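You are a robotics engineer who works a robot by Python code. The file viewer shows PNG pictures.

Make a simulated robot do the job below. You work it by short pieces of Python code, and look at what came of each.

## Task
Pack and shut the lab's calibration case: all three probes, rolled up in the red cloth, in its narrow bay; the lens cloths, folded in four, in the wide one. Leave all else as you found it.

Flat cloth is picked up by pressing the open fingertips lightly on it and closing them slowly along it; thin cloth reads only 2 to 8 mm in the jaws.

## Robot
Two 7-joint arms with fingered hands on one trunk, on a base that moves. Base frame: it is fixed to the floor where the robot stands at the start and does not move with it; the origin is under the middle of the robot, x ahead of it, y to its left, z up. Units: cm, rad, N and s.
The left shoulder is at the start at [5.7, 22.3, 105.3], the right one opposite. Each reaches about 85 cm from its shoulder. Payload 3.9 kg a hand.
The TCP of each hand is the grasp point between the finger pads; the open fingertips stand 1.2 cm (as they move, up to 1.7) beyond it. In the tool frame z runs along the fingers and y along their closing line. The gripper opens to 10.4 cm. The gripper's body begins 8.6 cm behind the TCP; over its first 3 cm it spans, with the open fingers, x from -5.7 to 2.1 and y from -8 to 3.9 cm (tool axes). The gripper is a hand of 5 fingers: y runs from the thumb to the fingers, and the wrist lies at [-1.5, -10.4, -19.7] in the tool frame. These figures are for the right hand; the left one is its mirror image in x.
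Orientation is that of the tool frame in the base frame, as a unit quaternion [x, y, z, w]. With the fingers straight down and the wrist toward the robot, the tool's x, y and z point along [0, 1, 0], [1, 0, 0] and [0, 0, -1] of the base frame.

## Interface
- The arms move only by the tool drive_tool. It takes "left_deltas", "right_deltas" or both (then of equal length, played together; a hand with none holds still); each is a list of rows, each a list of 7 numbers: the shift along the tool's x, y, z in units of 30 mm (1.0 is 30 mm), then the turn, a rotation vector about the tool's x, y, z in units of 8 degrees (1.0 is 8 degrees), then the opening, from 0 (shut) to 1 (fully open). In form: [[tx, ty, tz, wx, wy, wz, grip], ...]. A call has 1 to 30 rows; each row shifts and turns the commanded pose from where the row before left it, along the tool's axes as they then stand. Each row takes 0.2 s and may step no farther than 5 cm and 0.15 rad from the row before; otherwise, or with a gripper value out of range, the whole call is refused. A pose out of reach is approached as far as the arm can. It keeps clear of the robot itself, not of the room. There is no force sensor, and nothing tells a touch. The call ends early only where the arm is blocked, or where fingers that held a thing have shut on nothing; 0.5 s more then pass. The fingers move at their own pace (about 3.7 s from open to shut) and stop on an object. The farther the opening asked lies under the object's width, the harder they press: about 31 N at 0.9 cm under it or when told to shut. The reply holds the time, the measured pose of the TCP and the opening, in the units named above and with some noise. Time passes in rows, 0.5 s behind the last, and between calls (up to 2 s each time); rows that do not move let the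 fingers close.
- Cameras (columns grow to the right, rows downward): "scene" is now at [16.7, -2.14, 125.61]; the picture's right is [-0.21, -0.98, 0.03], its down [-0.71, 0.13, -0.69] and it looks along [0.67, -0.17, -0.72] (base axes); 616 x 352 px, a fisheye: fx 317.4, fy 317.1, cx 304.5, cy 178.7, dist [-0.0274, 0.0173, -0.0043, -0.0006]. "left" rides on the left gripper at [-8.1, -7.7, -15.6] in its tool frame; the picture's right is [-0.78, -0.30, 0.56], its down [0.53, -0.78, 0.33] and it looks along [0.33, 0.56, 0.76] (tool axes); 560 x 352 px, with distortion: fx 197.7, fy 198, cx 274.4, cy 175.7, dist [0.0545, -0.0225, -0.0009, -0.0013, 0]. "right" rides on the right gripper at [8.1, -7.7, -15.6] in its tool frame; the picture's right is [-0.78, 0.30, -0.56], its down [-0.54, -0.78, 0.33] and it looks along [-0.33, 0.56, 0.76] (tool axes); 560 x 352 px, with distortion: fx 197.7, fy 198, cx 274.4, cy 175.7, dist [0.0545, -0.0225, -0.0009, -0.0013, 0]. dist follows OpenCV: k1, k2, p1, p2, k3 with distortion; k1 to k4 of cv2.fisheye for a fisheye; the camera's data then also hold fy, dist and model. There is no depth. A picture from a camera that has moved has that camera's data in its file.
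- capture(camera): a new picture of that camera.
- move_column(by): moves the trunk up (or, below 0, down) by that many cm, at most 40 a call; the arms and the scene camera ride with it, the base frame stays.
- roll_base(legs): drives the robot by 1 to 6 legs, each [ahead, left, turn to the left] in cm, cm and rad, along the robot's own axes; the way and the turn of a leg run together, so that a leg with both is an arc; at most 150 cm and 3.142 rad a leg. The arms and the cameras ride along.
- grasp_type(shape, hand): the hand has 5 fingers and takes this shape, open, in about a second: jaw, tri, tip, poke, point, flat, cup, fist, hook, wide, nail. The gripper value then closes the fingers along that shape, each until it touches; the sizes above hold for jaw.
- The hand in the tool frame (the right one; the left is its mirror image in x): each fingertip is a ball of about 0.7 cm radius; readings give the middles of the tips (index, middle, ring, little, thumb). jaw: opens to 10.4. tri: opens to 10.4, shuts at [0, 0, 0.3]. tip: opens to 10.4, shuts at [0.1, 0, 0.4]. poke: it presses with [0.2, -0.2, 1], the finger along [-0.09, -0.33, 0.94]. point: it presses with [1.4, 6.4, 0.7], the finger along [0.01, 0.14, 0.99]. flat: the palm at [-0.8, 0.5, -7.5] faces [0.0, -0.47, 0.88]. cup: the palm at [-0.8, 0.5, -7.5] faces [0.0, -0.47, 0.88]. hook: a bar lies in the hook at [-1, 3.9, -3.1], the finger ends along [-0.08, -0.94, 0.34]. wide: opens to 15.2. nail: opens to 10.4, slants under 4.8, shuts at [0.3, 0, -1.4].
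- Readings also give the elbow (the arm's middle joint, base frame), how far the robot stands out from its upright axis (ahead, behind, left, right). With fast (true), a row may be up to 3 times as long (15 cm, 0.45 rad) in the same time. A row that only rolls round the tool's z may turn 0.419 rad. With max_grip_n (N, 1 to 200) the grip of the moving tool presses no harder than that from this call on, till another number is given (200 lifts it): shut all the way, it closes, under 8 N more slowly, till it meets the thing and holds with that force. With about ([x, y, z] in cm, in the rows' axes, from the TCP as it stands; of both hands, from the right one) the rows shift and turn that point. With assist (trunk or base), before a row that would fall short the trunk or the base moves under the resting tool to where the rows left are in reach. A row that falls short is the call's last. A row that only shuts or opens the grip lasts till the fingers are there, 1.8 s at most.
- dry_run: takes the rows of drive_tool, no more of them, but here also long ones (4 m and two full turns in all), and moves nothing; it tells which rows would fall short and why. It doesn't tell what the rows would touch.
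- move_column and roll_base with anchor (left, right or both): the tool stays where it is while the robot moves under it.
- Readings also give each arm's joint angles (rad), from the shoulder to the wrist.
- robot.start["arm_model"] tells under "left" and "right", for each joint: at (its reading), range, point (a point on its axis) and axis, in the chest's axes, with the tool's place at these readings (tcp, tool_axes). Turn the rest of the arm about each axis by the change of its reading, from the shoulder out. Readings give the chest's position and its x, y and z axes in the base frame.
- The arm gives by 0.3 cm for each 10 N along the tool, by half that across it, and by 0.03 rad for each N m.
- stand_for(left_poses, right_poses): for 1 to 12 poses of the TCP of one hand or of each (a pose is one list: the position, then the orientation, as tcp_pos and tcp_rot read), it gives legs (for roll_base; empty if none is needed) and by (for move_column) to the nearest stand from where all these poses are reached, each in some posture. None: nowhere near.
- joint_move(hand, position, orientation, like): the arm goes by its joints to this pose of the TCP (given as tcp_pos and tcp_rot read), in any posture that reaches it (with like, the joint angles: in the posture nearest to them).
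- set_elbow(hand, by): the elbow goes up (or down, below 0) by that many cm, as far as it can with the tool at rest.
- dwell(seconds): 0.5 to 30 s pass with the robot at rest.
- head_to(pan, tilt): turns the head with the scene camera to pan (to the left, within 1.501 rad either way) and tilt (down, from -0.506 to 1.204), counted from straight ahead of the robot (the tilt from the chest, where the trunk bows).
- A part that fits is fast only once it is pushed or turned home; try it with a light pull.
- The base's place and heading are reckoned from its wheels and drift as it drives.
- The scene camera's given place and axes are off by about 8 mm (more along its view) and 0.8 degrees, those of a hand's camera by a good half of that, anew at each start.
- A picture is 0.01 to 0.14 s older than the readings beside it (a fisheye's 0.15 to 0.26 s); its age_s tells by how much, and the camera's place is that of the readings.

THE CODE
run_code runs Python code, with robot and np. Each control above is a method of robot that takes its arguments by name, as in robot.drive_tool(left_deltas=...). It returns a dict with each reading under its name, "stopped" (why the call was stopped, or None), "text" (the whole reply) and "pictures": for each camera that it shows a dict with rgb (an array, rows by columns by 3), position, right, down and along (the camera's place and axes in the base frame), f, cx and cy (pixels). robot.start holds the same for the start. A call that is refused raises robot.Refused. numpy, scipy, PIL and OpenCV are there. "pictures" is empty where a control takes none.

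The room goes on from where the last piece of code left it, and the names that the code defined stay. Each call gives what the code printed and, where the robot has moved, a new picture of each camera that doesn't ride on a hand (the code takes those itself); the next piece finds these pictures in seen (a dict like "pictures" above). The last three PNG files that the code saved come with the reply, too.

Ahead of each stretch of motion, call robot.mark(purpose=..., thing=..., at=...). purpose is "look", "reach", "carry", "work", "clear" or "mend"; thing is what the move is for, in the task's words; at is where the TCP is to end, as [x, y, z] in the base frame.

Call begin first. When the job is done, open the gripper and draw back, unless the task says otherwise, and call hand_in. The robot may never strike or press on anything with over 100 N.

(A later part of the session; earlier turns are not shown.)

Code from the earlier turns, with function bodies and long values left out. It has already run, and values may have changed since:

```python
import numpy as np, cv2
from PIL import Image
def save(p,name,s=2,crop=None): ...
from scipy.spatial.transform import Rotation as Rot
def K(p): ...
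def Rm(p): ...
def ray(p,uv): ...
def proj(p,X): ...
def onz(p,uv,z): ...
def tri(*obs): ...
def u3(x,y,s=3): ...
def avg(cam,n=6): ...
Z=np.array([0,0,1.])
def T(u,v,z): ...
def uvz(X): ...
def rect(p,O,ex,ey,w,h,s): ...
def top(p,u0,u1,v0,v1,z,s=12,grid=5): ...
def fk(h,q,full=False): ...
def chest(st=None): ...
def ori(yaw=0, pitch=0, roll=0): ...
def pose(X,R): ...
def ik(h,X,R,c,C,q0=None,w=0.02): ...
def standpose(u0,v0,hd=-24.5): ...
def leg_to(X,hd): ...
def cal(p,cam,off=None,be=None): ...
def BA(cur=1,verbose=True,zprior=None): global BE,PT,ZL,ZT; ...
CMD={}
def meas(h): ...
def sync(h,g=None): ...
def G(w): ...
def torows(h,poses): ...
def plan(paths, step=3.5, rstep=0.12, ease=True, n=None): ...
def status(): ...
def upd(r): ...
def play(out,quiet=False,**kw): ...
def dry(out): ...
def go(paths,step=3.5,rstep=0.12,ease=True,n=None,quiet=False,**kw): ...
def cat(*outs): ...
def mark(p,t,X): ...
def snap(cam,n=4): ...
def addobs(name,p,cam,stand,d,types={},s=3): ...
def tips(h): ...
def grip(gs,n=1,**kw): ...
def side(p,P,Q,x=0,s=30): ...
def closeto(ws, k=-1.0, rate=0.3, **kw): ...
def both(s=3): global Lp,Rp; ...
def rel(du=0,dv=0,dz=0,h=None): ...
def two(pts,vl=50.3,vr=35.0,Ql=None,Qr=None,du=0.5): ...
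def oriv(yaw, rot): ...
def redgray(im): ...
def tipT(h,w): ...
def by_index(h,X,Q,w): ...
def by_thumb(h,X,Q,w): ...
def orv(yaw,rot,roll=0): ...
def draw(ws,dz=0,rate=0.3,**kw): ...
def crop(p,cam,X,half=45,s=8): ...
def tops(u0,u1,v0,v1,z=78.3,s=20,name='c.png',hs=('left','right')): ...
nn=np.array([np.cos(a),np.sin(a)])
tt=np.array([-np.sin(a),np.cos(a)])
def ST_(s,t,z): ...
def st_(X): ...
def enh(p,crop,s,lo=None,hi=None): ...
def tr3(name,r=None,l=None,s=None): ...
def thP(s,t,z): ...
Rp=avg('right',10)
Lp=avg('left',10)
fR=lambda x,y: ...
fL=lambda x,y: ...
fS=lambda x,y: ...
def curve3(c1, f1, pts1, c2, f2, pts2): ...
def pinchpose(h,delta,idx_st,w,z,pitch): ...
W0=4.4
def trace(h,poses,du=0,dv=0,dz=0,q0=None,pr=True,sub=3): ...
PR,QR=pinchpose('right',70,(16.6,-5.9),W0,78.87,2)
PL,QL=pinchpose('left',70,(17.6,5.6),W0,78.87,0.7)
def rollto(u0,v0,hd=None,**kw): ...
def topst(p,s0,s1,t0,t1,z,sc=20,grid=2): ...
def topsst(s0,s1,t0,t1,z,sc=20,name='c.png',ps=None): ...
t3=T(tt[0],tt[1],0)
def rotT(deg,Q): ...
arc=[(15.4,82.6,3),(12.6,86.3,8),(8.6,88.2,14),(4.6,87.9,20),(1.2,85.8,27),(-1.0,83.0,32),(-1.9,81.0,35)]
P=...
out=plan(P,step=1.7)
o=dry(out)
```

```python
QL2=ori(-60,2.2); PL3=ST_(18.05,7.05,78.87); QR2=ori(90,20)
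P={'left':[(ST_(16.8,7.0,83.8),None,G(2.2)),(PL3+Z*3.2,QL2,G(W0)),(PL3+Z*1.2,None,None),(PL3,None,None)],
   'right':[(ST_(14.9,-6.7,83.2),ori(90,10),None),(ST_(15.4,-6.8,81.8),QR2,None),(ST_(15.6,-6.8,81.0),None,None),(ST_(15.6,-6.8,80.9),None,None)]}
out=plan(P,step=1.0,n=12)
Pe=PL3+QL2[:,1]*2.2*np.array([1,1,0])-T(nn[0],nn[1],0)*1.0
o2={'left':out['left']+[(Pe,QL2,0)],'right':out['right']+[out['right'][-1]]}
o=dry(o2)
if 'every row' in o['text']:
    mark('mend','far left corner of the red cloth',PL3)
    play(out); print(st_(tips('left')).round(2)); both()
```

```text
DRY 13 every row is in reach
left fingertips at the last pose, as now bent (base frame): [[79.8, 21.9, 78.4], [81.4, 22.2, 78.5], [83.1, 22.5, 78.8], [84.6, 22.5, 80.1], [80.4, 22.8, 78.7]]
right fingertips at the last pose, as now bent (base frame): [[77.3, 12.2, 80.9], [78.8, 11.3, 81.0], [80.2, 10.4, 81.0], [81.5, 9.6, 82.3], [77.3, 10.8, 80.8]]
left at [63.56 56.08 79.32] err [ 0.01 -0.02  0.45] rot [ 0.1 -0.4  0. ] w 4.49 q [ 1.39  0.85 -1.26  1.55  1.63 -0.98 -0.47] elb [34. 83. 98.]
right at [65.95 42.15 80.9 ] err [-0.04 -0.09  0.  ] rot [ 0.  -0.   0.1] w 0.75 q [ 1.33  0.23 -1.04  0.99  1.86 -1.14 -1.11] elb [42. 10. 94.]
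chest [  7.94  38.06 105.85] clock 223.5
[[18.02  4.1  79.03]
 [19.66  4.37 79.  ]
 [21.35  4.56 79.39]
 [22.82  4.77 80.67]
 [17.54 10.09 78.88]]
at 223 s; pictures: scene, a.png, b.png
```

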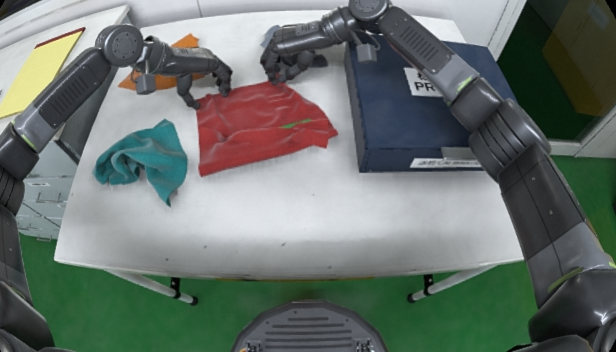

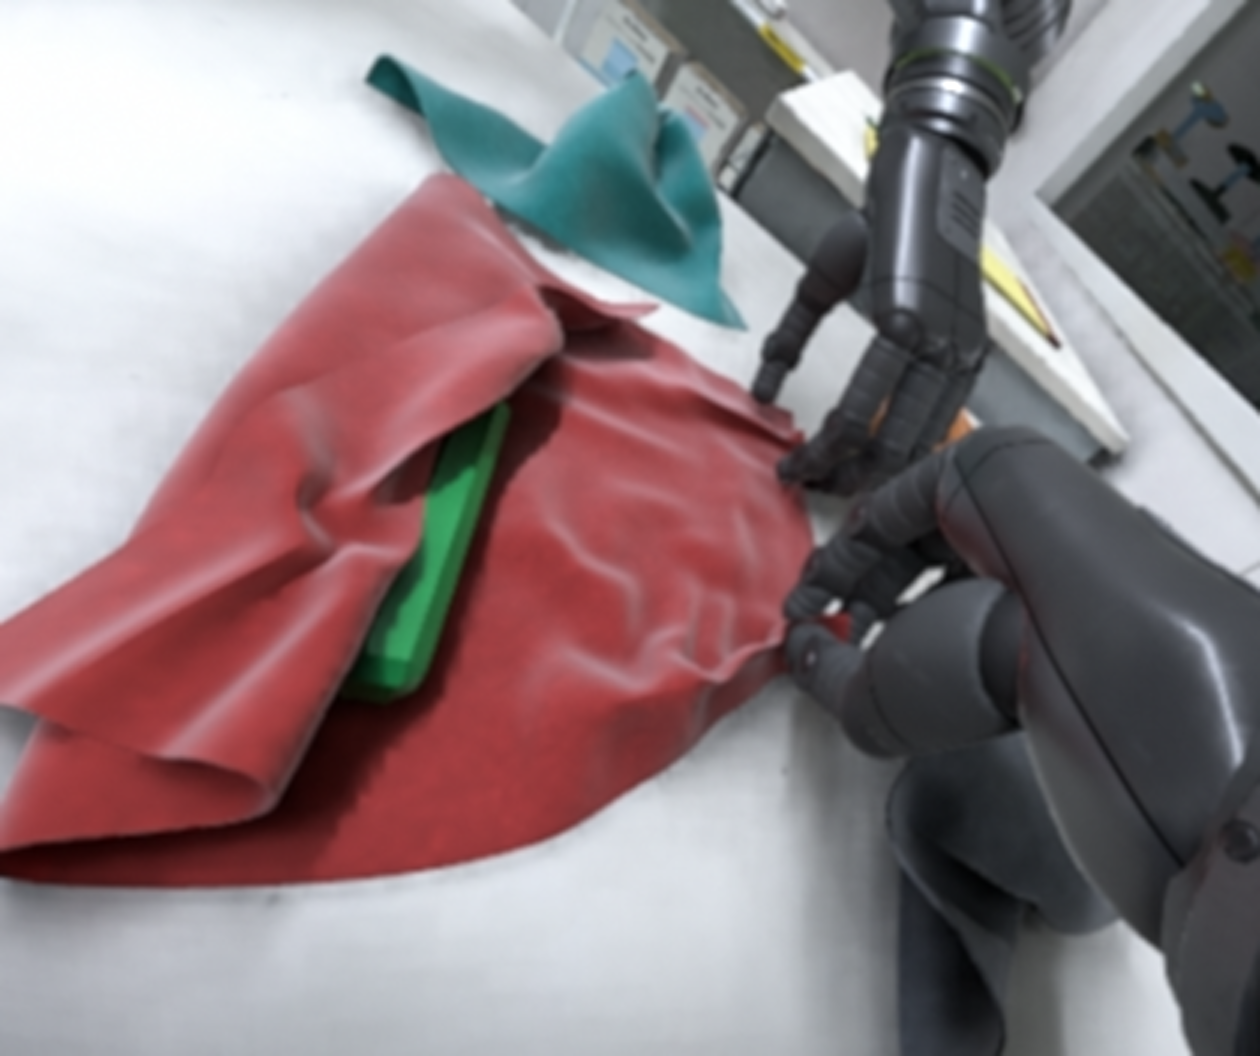

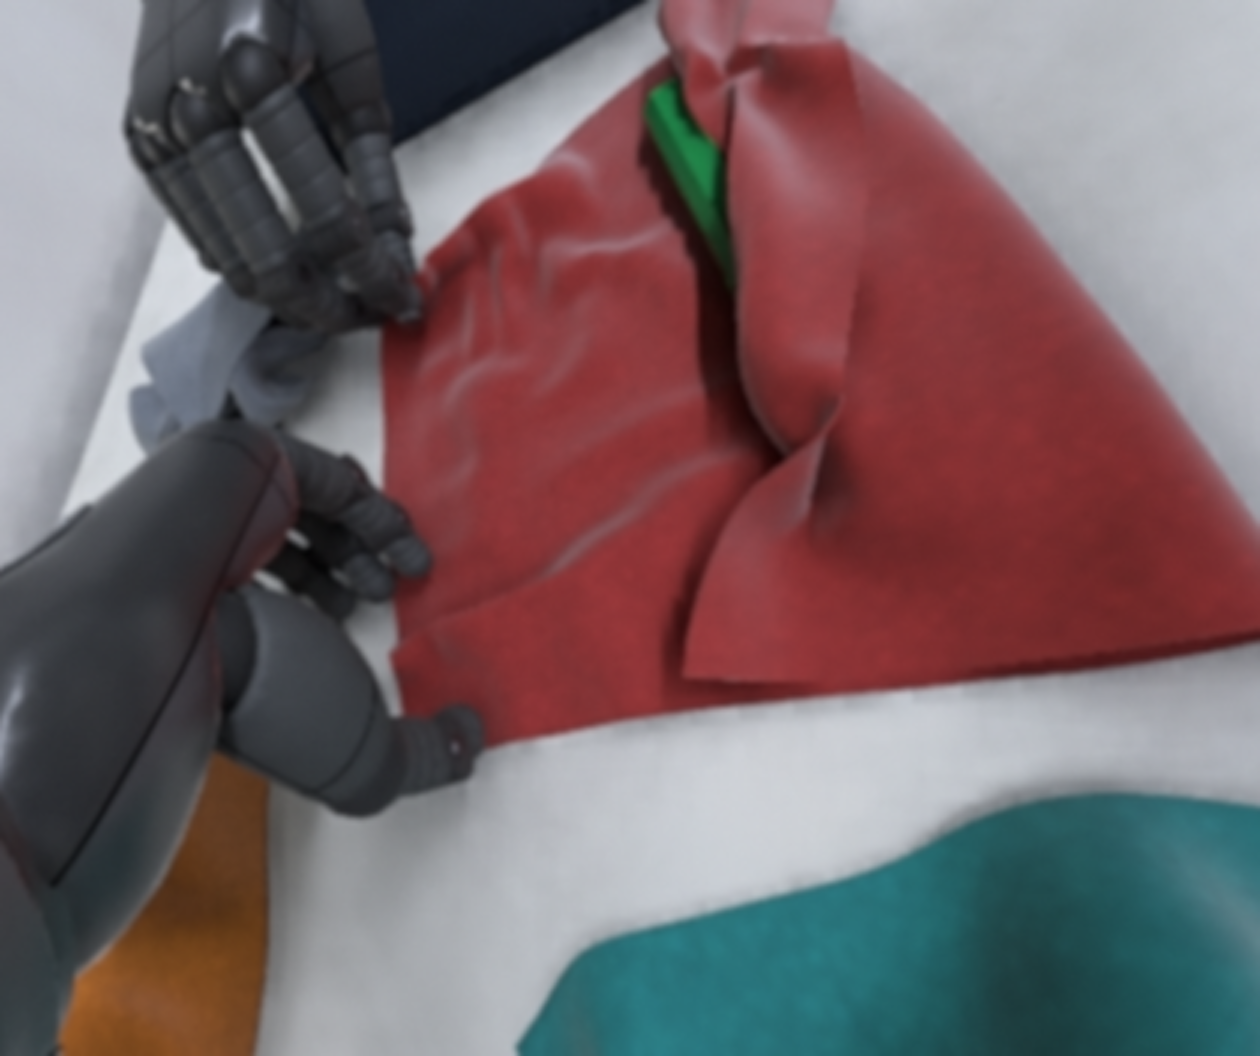

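```python
go({'left':[(Pe,None,0)]},n=14,ease=False,quiet=True)
grip({'left':0},n=2)
both()
```

```text
left at [63.67 53.88 79.14] err [-0.04  0.03  0.27] rot [-0.2 -0.4  0. ] w 0.7 q [ 1.39  0.81 -1.27  1.55  1.59 -0.97 -0.41] elb [35. 82. 98.]
right at [65.94 42.24 80.91] err [-0.04 -0.01  0.01] rot [-0.1 -0.1  0.1] w 0.75 q [ 1.33  0.23 -1.04  0.99  1.86 -1.14 -1.11] elb [42. 10. 94.]
chest [  7.99  38.08 105.83] clock 227.6
at 228 s; pictures: scene, a.png, b.png
```

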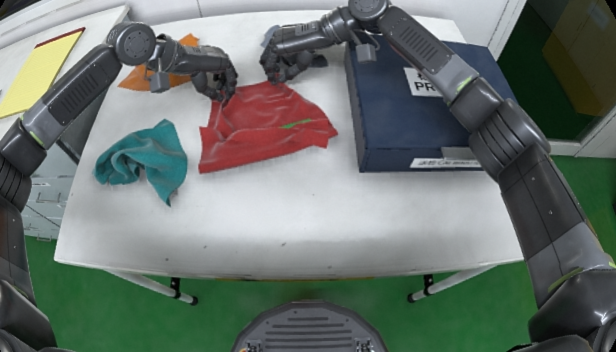

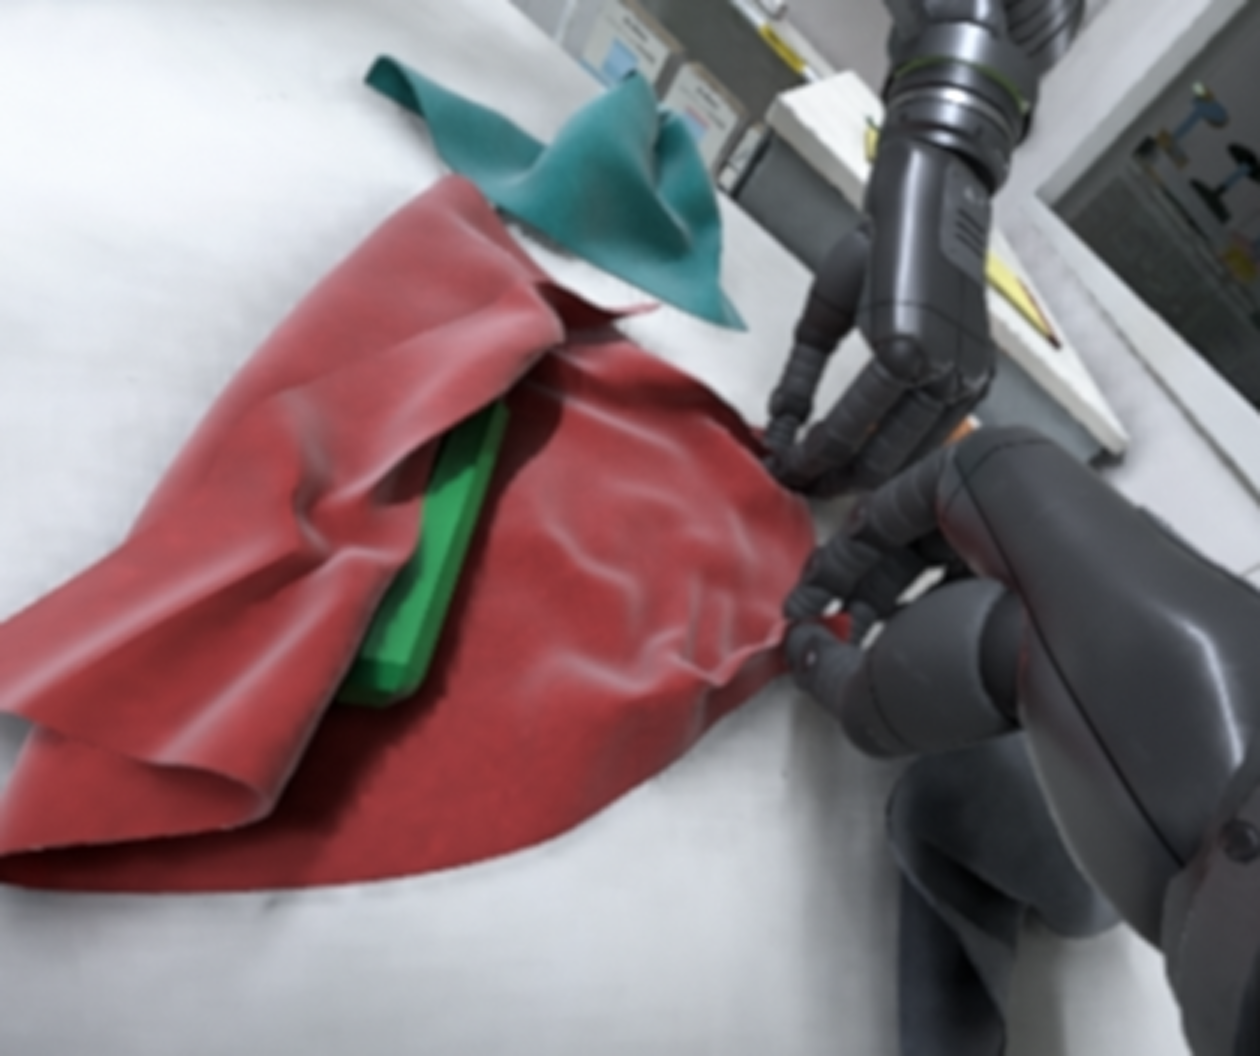

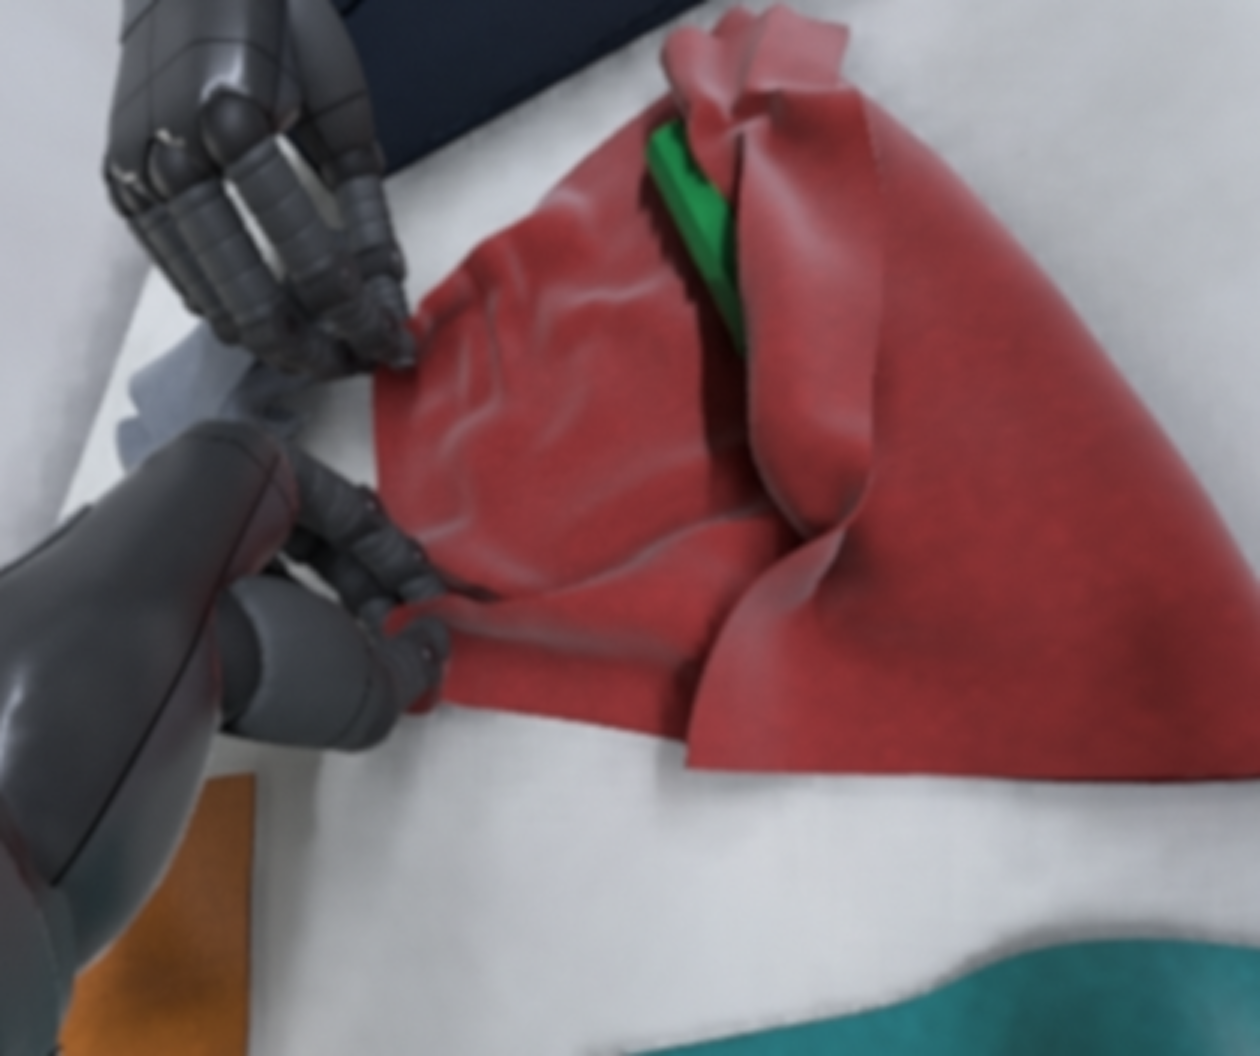

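```python
print(st_(CMD['left'][0]),st_(CMD['right'][0]))
arc=[(15.0,83.0,3),(12.4,86.3,8),(8.6,88.0,13),(4.6,87.7,18),(1.2,85.6,23),(-1.0,83.0,27),(-1.9,81.2,29)]
pR=[18,14,9,5,2,0,0]; pL=[5,9,13,17,19,20,20]
P={'right':[(ST_(s,-6.7,z),rotT(r_,ori(90,p_)),None) for (s,z,r_),p_ in zip(arc,pR)],
   'left':[(ST_(s+0.8,4.9,z-0.2),rotT(r_,ori(-60,p_)),None) for (s,z,r_),p_ in zip(arc,pL)]}
Xr,Qr=P['right'][-1][:2]
for nm,q in (('body',(2.1,-8,-8.6)),('body2',(-5.7,-8,-8.6)),('cam',(8.1,-7.7,-15.6)),('wrist',(-1.5,-10.4,-19.7))): print(nm,uvz(Xr+Qr@np.array(q)).round(1))
out=plan(P,step=1.7); o=dry(out)
if 'every row' in o['text']:
    mark('work','roll the tail of the red cloth over the probes',P['right'][-1][0])
    play(out); both(); topsst(-8,14,-15,15,79.5,22)
```

```text
[17.43  4.89 78.87] [15.6 -6.8 80.9]
body [44.  27.1 86.4]
body2 [51.  26.8 90. ]
cam [35.5 26.5 89.9]
wrist [42.3 22.8 97.4]
DRY 19 every row is in reach
left fingertips at the last pose, as now bent (base frame): [[61.3, 22.8, 80.8], [62.8, 23.4, 81.6], [64.2, 23.7, 82.4], [64.9, 24.3, 84.2], [61.7, 24.2, 80.8]]
right fingertips at the last pose, as now bent (base frame): [[60.1, 13.6, 80.8], [61.3, 12.7, 81.6], [62.5, 11.8, 82.5], [63.2, 11.6, 84.3], [59.9, 12.3, 81.1]]
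left at [46.23 47.61 80.94] err [-0.06  0.08 -0.06] rot [ 0.2  0.2 -0. ] w 0.59 q [ 0.9   1.13 -1.22  2.5   0.2  -0.68  0.4 ] elb [23. 89. 94.]
right at [49.44 36.28 81.22] err [-0.07 -0.08  0.02] rot [0.3 0.2 0.3] w 0.75 q [ 1.2   0.77 -1.24  2.19  1.03 -0.83 -0.36] elb [33. -6. 93.]
chest [  7.87  38.03 105.82] clock 232.4
at 232 s; pictures: scene, a.png, b.png, c.png
```

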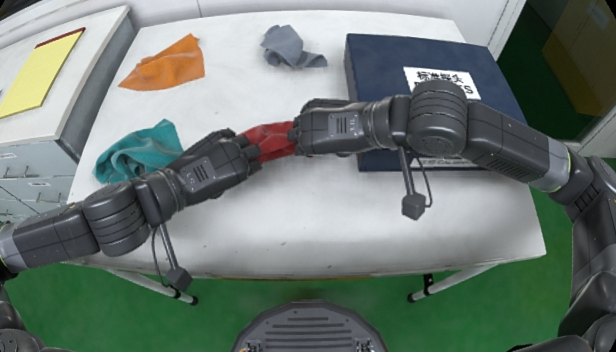

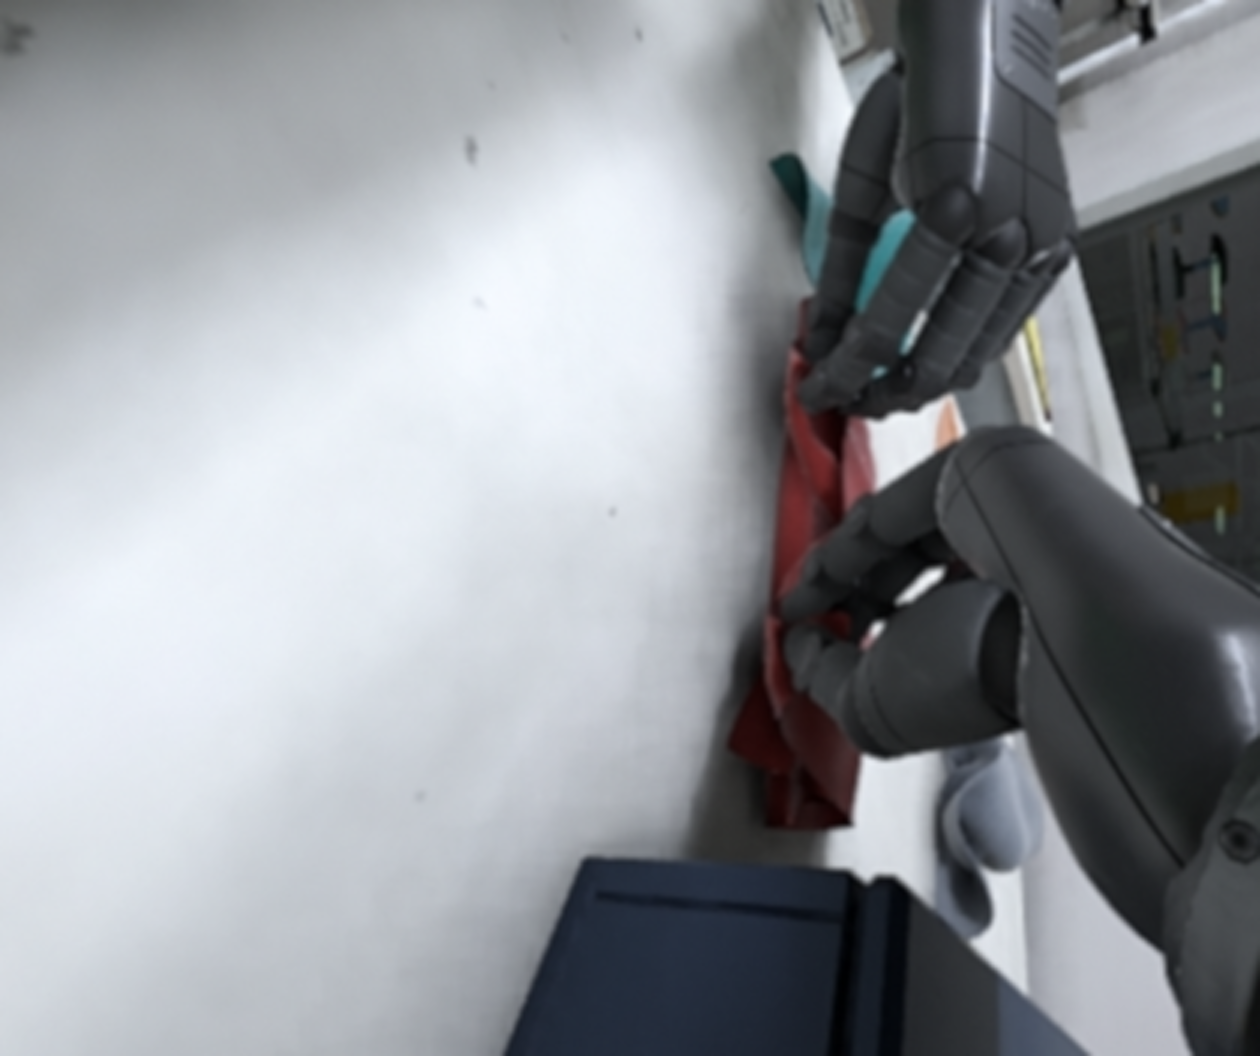

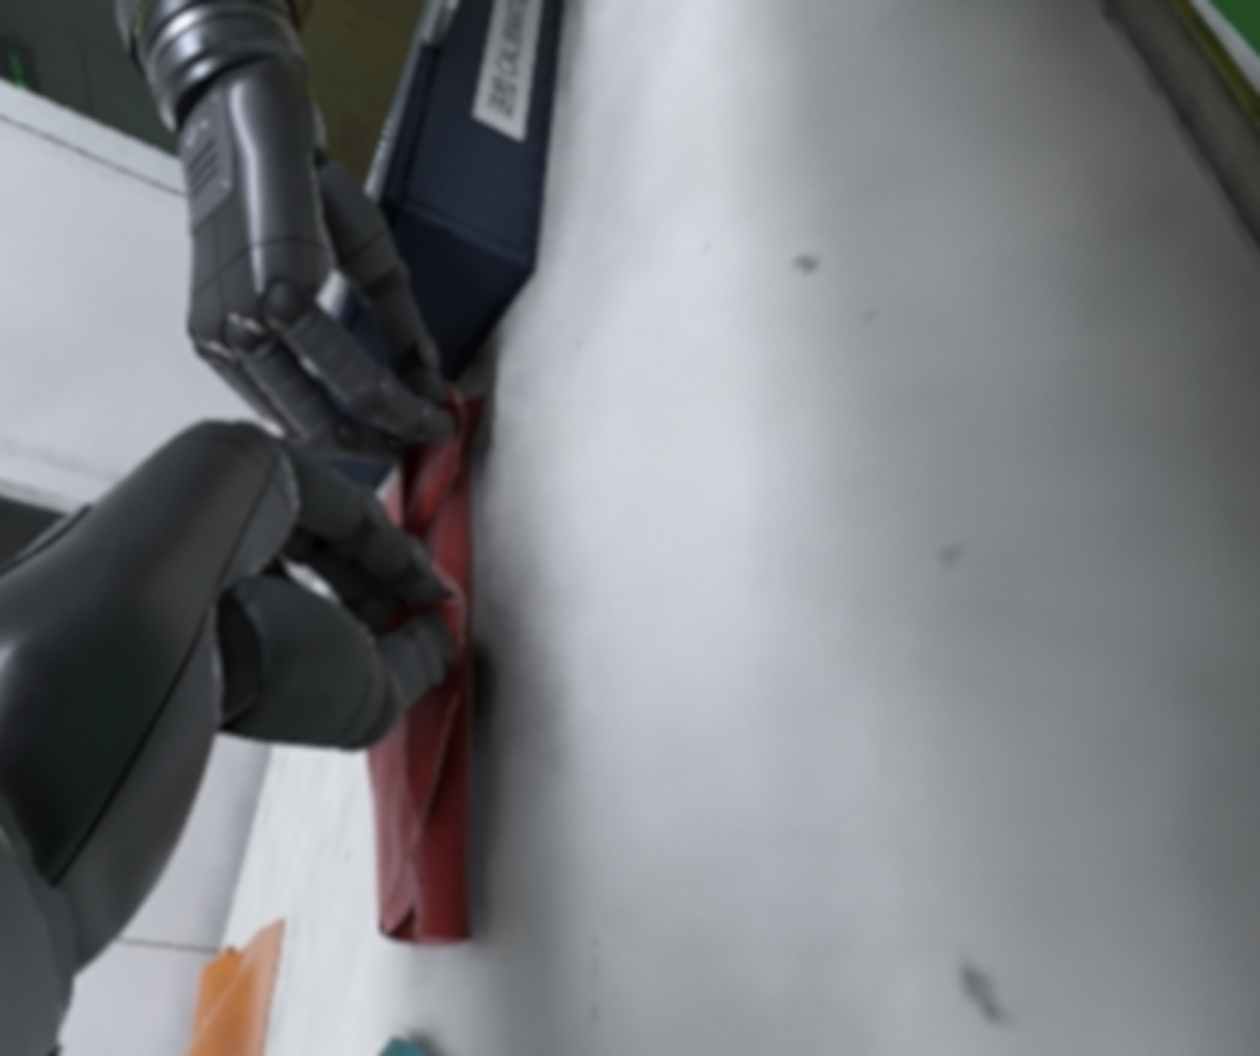

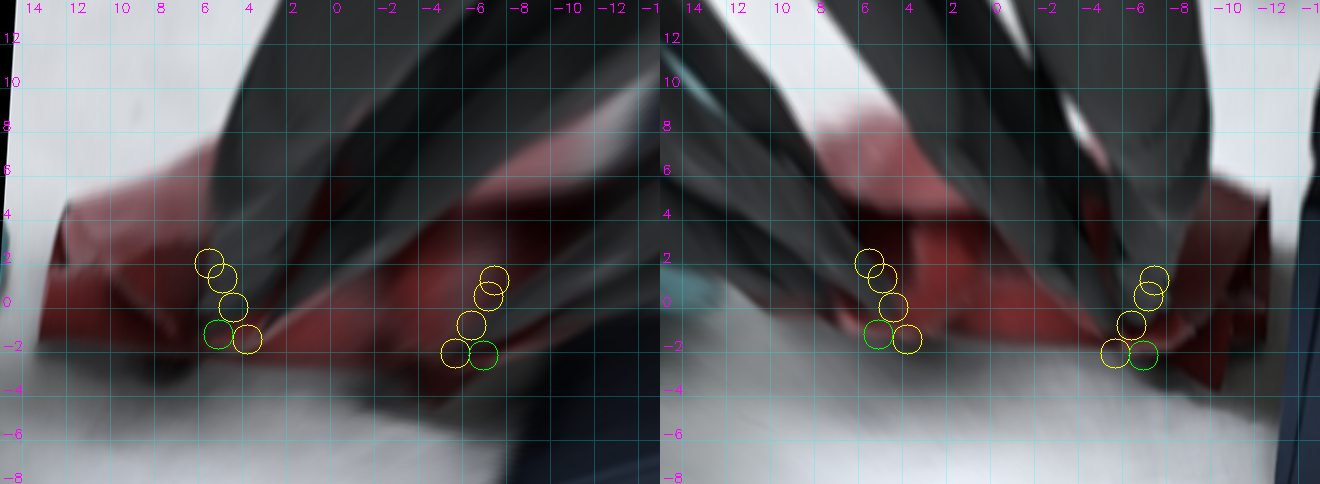

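```python
Rp=avg('right',10); Lp=avg('left',10); Sp=avg('scene',10)
def gam(p,crop,s,g=0.6,rot=0):
    im=p['rgb'][crop[1]:crop[3],crop[0]:crop[2]].astype(float)/255; im=(im**g*255).astype(np.uint8)
    im=cv2.resize(im,None,fx=s,fy=s,interpolation=cv2.INTER_CUBIC); return np.ascontiguousarray(np.rot90(im,rot))
def front(p,c,s0,t0=-15,t1=15,z0=77,z1=85,sc=40):
    im=rect(cal(p,c),ST_(s0,t1,z1),-t3,-Z,t1-t0,z1-z0,sc); im=((im/255.)**0.6*255).astype(np.uint8); ov=im.copy()
    for z in range(z0,z1):
        y=int((z1-z)*sc); cv2.line(ov,(0,y),(im.shape[1],y),(0,255,255),1)
        for I in(im,ov): cv2.putText(I,str(z),(2,y-2),0,0.45,(255,0,255),1)
    for t in range(t0+1,t1,2):
        x=int((t1-t)*sc); cv2.line(ov,(x,0),(x,im.shape[0]),(0,255,255),1)
        for I in(im,ov): cv2.putText(I,str(t),(x+2,12),0,0.45,(255,0,255),1)
    return cv2.addWeighted(im,0.8,ov,0.2,0)
Image.fromarray(np.vstack([front(Lp,'left',-0.5),front(Rp,'right',-0.5)])).save('a.png')
Image.fromarray(gam(Sp,(200,95,350,185),8)).save('b.png')
cR,cL,cS=cal(Rp,'right'),cal(Lp,'left'),cal(Sp,'scene')
for nm,c,px in(('R near-right bottom',cR,u3(768,828)),('R far-right',cR,u3(851,826)),('R hem corner',cR,u3(730,750)),('R near mid',cR,u3(772,560)),('R near left',cR,u3(790,390)),('L near-left',cL,(u3(468,938)[0]+140,u3(468,938)[1])),('L mid',cL,(u3(470,520)[0]+140,u3(470,520)[1]))):
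    print(nm,st_(onz(c,px,78.25)).round(1))
```

```text
R near-right bottom [  0.8 -12.7  78.2]
R far-right [  7.7 -12.8  78.2]
R hem corner [ -1.8 -10.3  78.2]
R near mid [ 0.2 -2.9 78.2]
R near left [ 1.1  6.3 78.2]
L near-left [ 1.1 12.7 78.2]
L mid [-0.4 -1.9 78.2]
at 232 s; pictures: a.png, b.png
```

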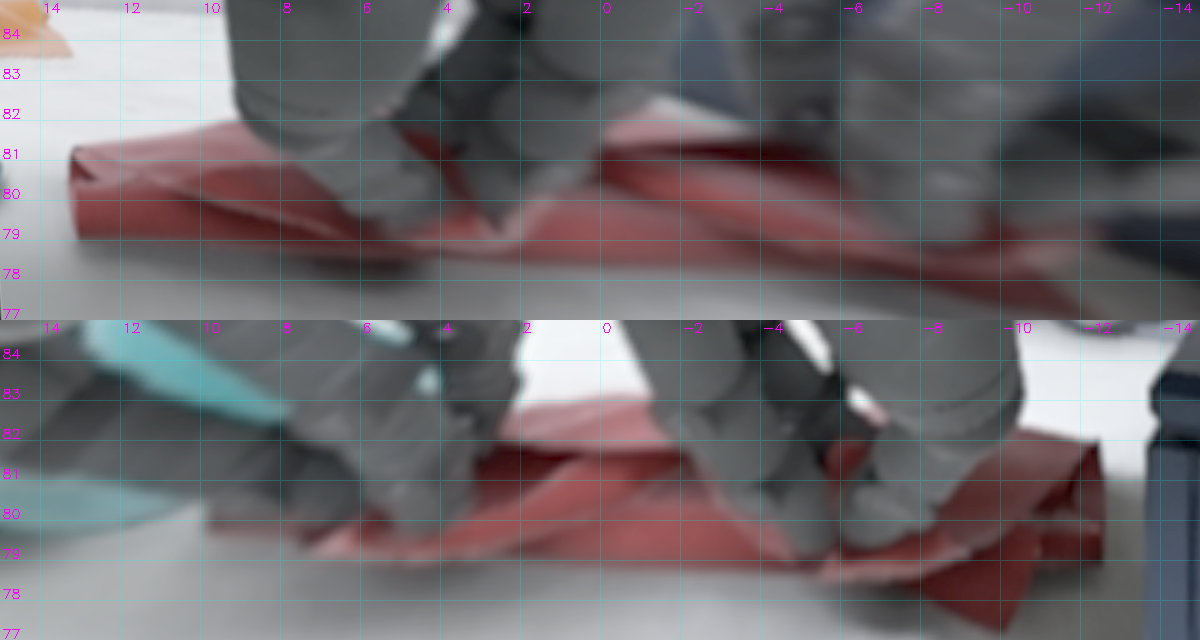

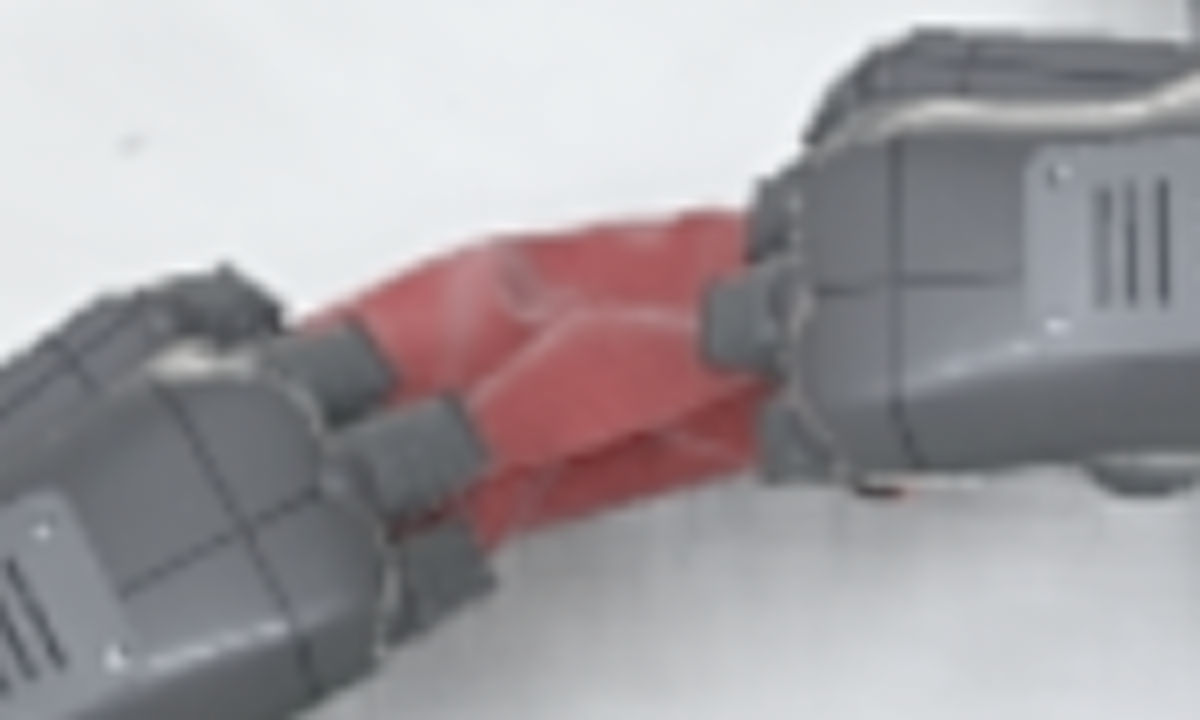

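```python
n3=T(nn[0],nn[1],0)
fS=lambda x,y:(u3(x,y,8)[0]+200,u3(x,y,8)[1]+95)
def ons(c,px,s):
    d=ray(c,px); p=c['position']; k=(ST_(s,0,0)-p)@n3/(d@n3); return st_(p+d*k)
print(st_(cL['position']),st_(cR['position']),st_(cS['position']))
pxL=proj(cL,ST_(-0.5,-2.5,81.45)); pxR=proj(cR,ST_(-0.5,0.5,81.75))
pxL2=proj(cL,ST_(-0.5,-1.5,82.5)); pxR2=proj(cR,ST_(-0.5,0,83.0))
for s in(-1,0,1,2,3,4,5,6,7):
    print(s,'L',ons(cL,pxL,s).round(1)[1:],'R',ons(cR,pxR,s).round(1)[1:],'| top L',ons(cL,pxL2,s).round(1)[1:],'R',ons(cR,pxR2,s).round(1)[1:],'| S near',ons(cS,fS(630,425),s).round(1)[1:],'ridge',ons(cS,fS(600,315),s).round(1)[1:],'far',ons(cS,fS(580,232),s).round(1)[1:],'foot',ons(cS,fS(630,503),s).round(1)[1:])
Image.fromarray(np.hstack([gam(Rp,(240,110,310,230),8,0.55,-1)[:, :],])).save('a.png')
Image.fromarray(gam(Lp,(255,120,325,240),8,0.55,1)).save('b.png')
```

```text
[-15.96  16.52  86.83] [-19.11 -11.79  90.38] [-28.75   4.5  123.7 ]
-1 L [-1.9 81.6] R [ 0.2 82. ] | top L [-0.9 82.6] R [-0.3 83.2] | S near [-1.5 82.2] ridge [-1.2 86. ] far [-1.1 88.6] foot [-1.2 79.5]
0 L [-3.1 81.3] R [ 0.8 81.5] | top L [-2.1 82.4] R [ 0.3 82.8] | S near [-1.7 80.7] ridge [-1.4 84.7] far [-1.3 87.3] foot [-1.4 77.9]
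1 L [-4.3 80.9] R [ 1.5 81.1] | top L [-3.2 82.1] R [ 1.  82.4] | S near [-1.9 79.2] ridge [-1.6 83.3] far [-1.5 86. ] foot [-1.6 76.3]
2 L [-5.6 80.6] R [ 2.2 80.6] | top L [-4.4 81.8] R [ 1.6 82. ] | S near [-2.1 77.7] ridge [-1.8 81.9] far [-1.7 84.8] foot [-1.8 74.7]
3 L [-6.8 80.2] R [ 2.8 80.1] | top L [-5.6 81.5] R [ 2.2 81.6] | S near [-2.3 76.2] ridge [-2.  80.6] far [-1.9 83.5] foot [-2.  73.1]
4 L [-8.  79.9] R [ 3.5 79.7] | top L [-6.7 81.2] R [ 2.9 81.2] | S near [-2.5 74.7] ridge [-2.2 79.2] far [-2.1 82.3] foot [-2.3 71.5]
5 L [-9.3 79.5] R [ 4.1 79.2] | top L [-7.9 81. ] R [ 3.5 80.8] | S near [-2.7 73.2] ridge [-2.4 77.9] far [-2.3 81. ] foot [-2.5 69.9]
6 L [-10.5  79.2] R [ 4.8 78.7] | top L [-9.1 80.7] R [ 4.1 80.4] | S near [-3.  71.8] ridge [-2.6 76.5] far [-2.5 79.7] foot [-2.7 68.3]
7 L [-11.7  78.8] R [ 5.5 78.3] | top L [-10.2  80.4] R [ 4.8 80. ] | S near [-3.2 70.3] ridge [-2.8 75.2] far [-2.7 78.5] foot [-2.9 66.7]
at 232 s; pictures: a.png, b.png
```

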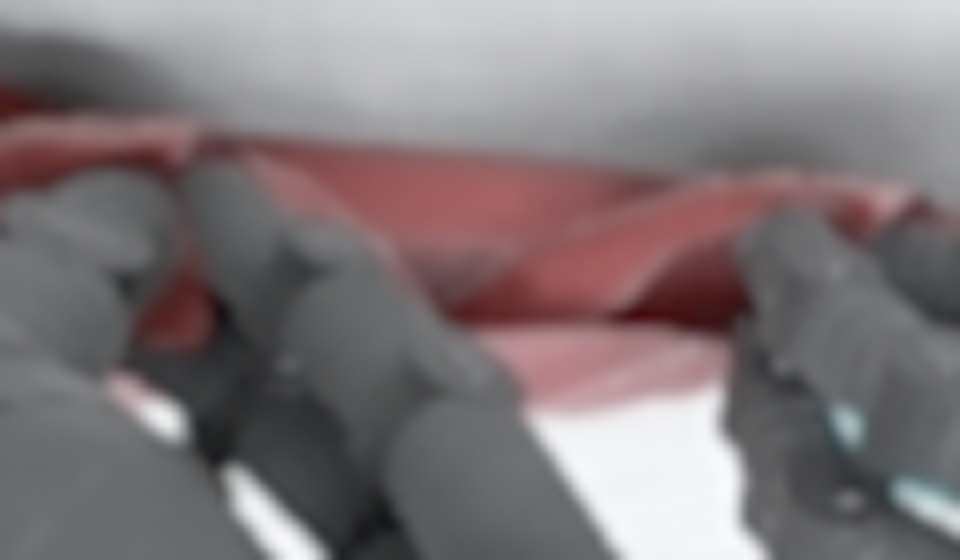

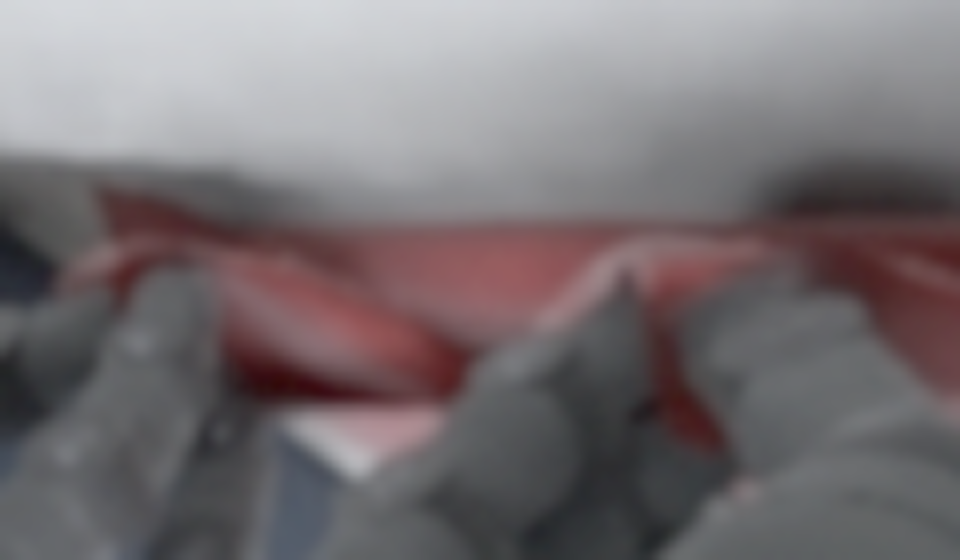

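```python
P={'right':[(ST_(-3.2,-6.6,80.5),rotT(26,ori(90,0)),None),(ST_(-4.2,-6.6,79.9),rotT(22,ori(90,0)),None)],
   'left':[(ST_(-2.4,5.2,80.4),rotT(23,ori(-62,22)),None),(ST_(-3.4,5.4,79.9),rotT(17,ori(-64,24)),None)]}
Xr,Qr=P['right'][-1][:2]
for nm,q in (('body',(2.1,-8,-8.6)),('body2',(-5.7,-8,-8.6)),('cam',(8.1,-7.7,-15.6)),('wrist',(-1.5,-10.4,-19.7))): print(nm,uvz(Xr+Qr@np.array(q)).round(1))
out=plan(P,step=0.8); o=dry(out)
if 'every row' in o['text']:
    mark('work','draw the tail of the red cloth snug',Xr)
    play(out)
    Rp=avg('right',8); Lp=avg('left',8); Sp=avg('scene',8)
    Image.fromarray(np.vstack([front(Lp,'left',-2),front(Rp,'right',-2)])).save('a.png')
    Image.fromarray(gam(Sp,(200,95,350,185),8)).save('b.png')
    topsst(-8,14,-15,15,78.3,22)
```

```text
body [42.5 26.7 86.1]
body2 [49.8 26.5 88.9]
cam [34.4 26.2 90.5]
wrist [42.  22.8 97.4]
DRY 4 every row is in reach
left fingertips at the last pose, as now bent (base frame): [[59.0, 23.5, 79.8], [60.6, 24.0, 80.2], [62.2, 24.3, 80.8], [63.2, 24.8, 82.4], [59.4, 24.9, 79.7]]
right fingertips at the last pose, as now bent (base frame): [[57.7, 13.9, 79.5], [59.0, 13.0, 80.2], [60.4, 12.1, 80.9], [61.2, 11.8, 82.6], [57.6, 12.6, 79.8]]
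left at [43.98 47.26 79.81] err [ 0.02  0.05 -0.09] rot [ 0.4 -0.1  0.1] w 0.59 q [ 0.97  1.21 -1.29  2.46  0.48 -0.47  0.33] elb [22. 90. 96.]
right at [47.26 35.53 79.91] err [-0.05 -0.13  0.01] rot [ 0.4 -0.   0.1] w 0.75 q [ 1.2   0.78 -1.25  2.2   1.11 -0.89 -0.34] elb [33. -6. 93.]
chest [  7.86  38.04 105.82] clock 233.8
at 234 s; pictures: scene, a.png, b.png, c.png
```

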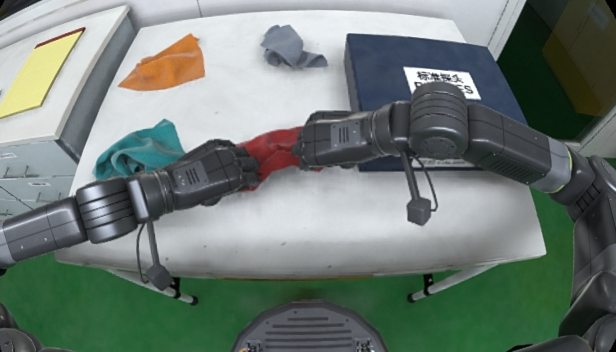

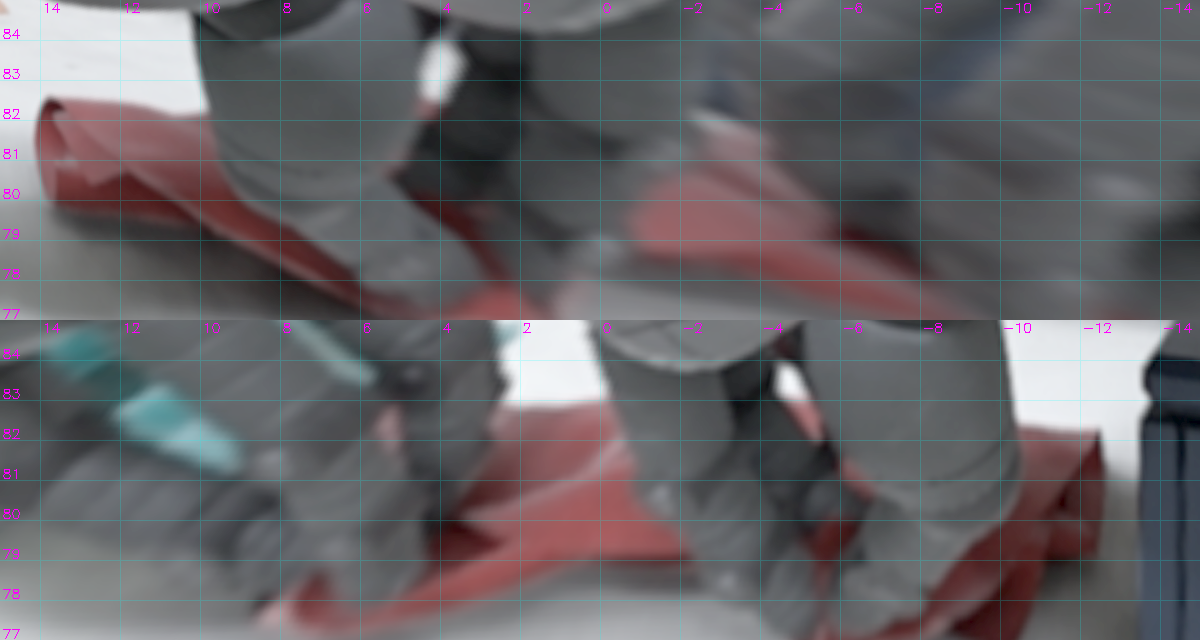

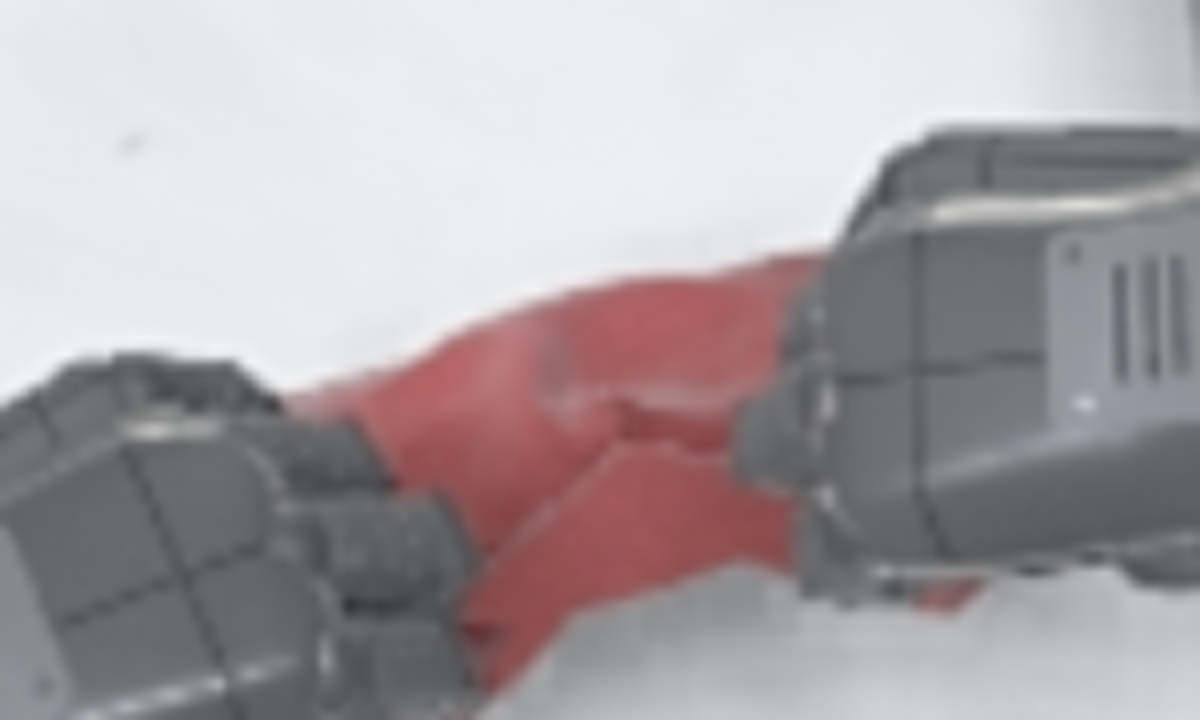

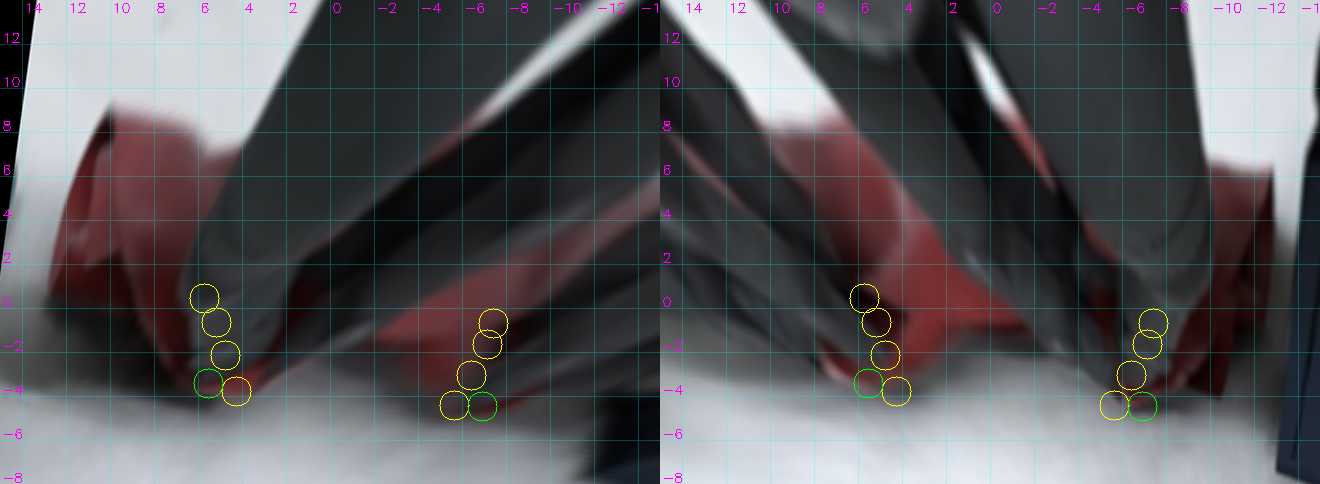

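```python
mark('clear','red cloth',ST_(-4,-8,90))
closeto({'left':2.4,'right':2.4},k=1,rate=0.5,quiet=True)
pl,pr=st_(CMD['left'][0]),st_(CMD['right'][0])
P={'right':[(ST_(pr[0]-1.2,pr[1],81.8),None,None),(ST_(pr[0]-1.0,pr[1]-0.5,85.5),rotT(14,ori(80,0)),G(3.5)),(ST_(pr[0]+1,pr[1]-2.5,92),rotT(0,ori(60,0)),G(4.4))],
   'left':[(ST_(pl[0]-0.8,pl[1]+0.8,81.8),rotT(13,ori(-64,24)),None),(ST_(pl[0]+0.3,pl[1]+2.5,85.5),rotT(6,ori(-55,16)),G(3.5)),(ST_(pl[0]+4,pl[1]+5,91),rotT(0,ori(-35,3)),G(4.4))]}
out=plan(P,step=2.0); o=dry(out)
if 'every row' in o['text']:
    play(out); both(); Sp=avg('scene',8); Image.fromarray(gam(Sp,(190,105,350,200),8,0.8)).save('c.png')
```

```text
DRY 9 left hand would fall short: row 3, 4, 5, 6 (row 3: joint 4 at its end (1 is at the shoulder); short by 0.9 cm and 0.052 rad; another posture of the arm reaches the last pose; with assist the robot looks for a place from which the rows are in reach)
left fingertips at the last pose, as now bent (base frame): [[64.5, 28.6, 90.6], [65.9, 29.5, 90.7], [67.4, 30.3, 91.0], [68.6, 30.9, 92.3], [63.0, 32.2, 90.6]]
right fingertips at the last pose, as now bent (base frame): [[59.3, 10.7, 91.6], [60.3, 9.3, 91.6], [61.2, 7.9, 91.9], [62.4, 6.9, 93.2], [56.4, 7.9, 91.7]]
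at 235 s; pictures: scene
```

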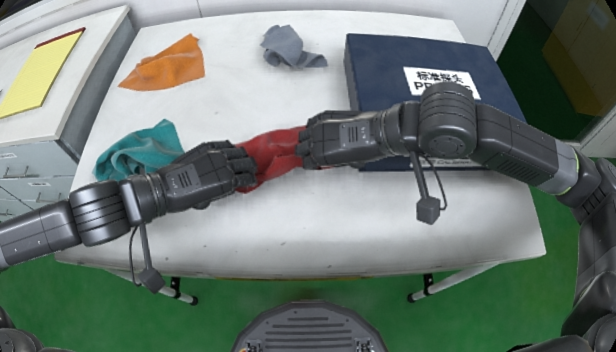

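```python
P['left']=[(ST_(pl[0]-0.5,pl[1]+0.5,81.8),rotT(8,ori(-64,22)),None),(ST_(pl[0]+1.2,pl[1]+2.0,85.5),rotT(0,ori(-58,12)),G(3.5)),(ST_(pl[0]+6,pl[1]+5,91),rotT(0,ori(-40,2)),G(4.4))]
out=plan(P,step=2.0); o=dry(out)
if 'every row' in o['text']:
    play(out); both(); Sp=avg('scene',8); Image.fromarray(gam(Sp,(190,105,350,200),8,0.8)).save('c.png')
```

```text
DRY 9 every row is in reach
left fingertips at the last pose, as now bent (base frame): [[66.3, 28.4, 90.6], [67.8, 29.1, 90.6], [69.4, 29.8, 90.9], [70.7, 30.3, 92.2], [65.2, 32.1, 90.7]]
right fingertips at the last pose, as now bent (base frame): [[59.3, 10.7, 91.6], [60.3, 9.3, 91.6], [61.3, 7.9, 91.9], [62.4, 6.9, 93.2], [56.5, 7.9, 91.7]]
left at [47.54 55.08 90.93] err [-0.01  0.09 -0.07] rot [ 0.1 -0.2  0.2] w 4.3 q [ 1.62  1.18 -1.22  2.33  1.38 -1.17  0.5 ] elb [ 26.  90. 104.]
right at [49.03 32.37 92.01] err [-0.1  -0.1   0.01] rot [ 0.1 -0.   0.2] w 4.2 q [ 1.53  0.71 -1.09  2.1   1.42 -1.32  0.29] elb [ 37.  -5. 101.]
chest [  7.94  38.05 105.74] clock 237.8
at 238 s; pictures: scene, a.png, b.png, c.png
```

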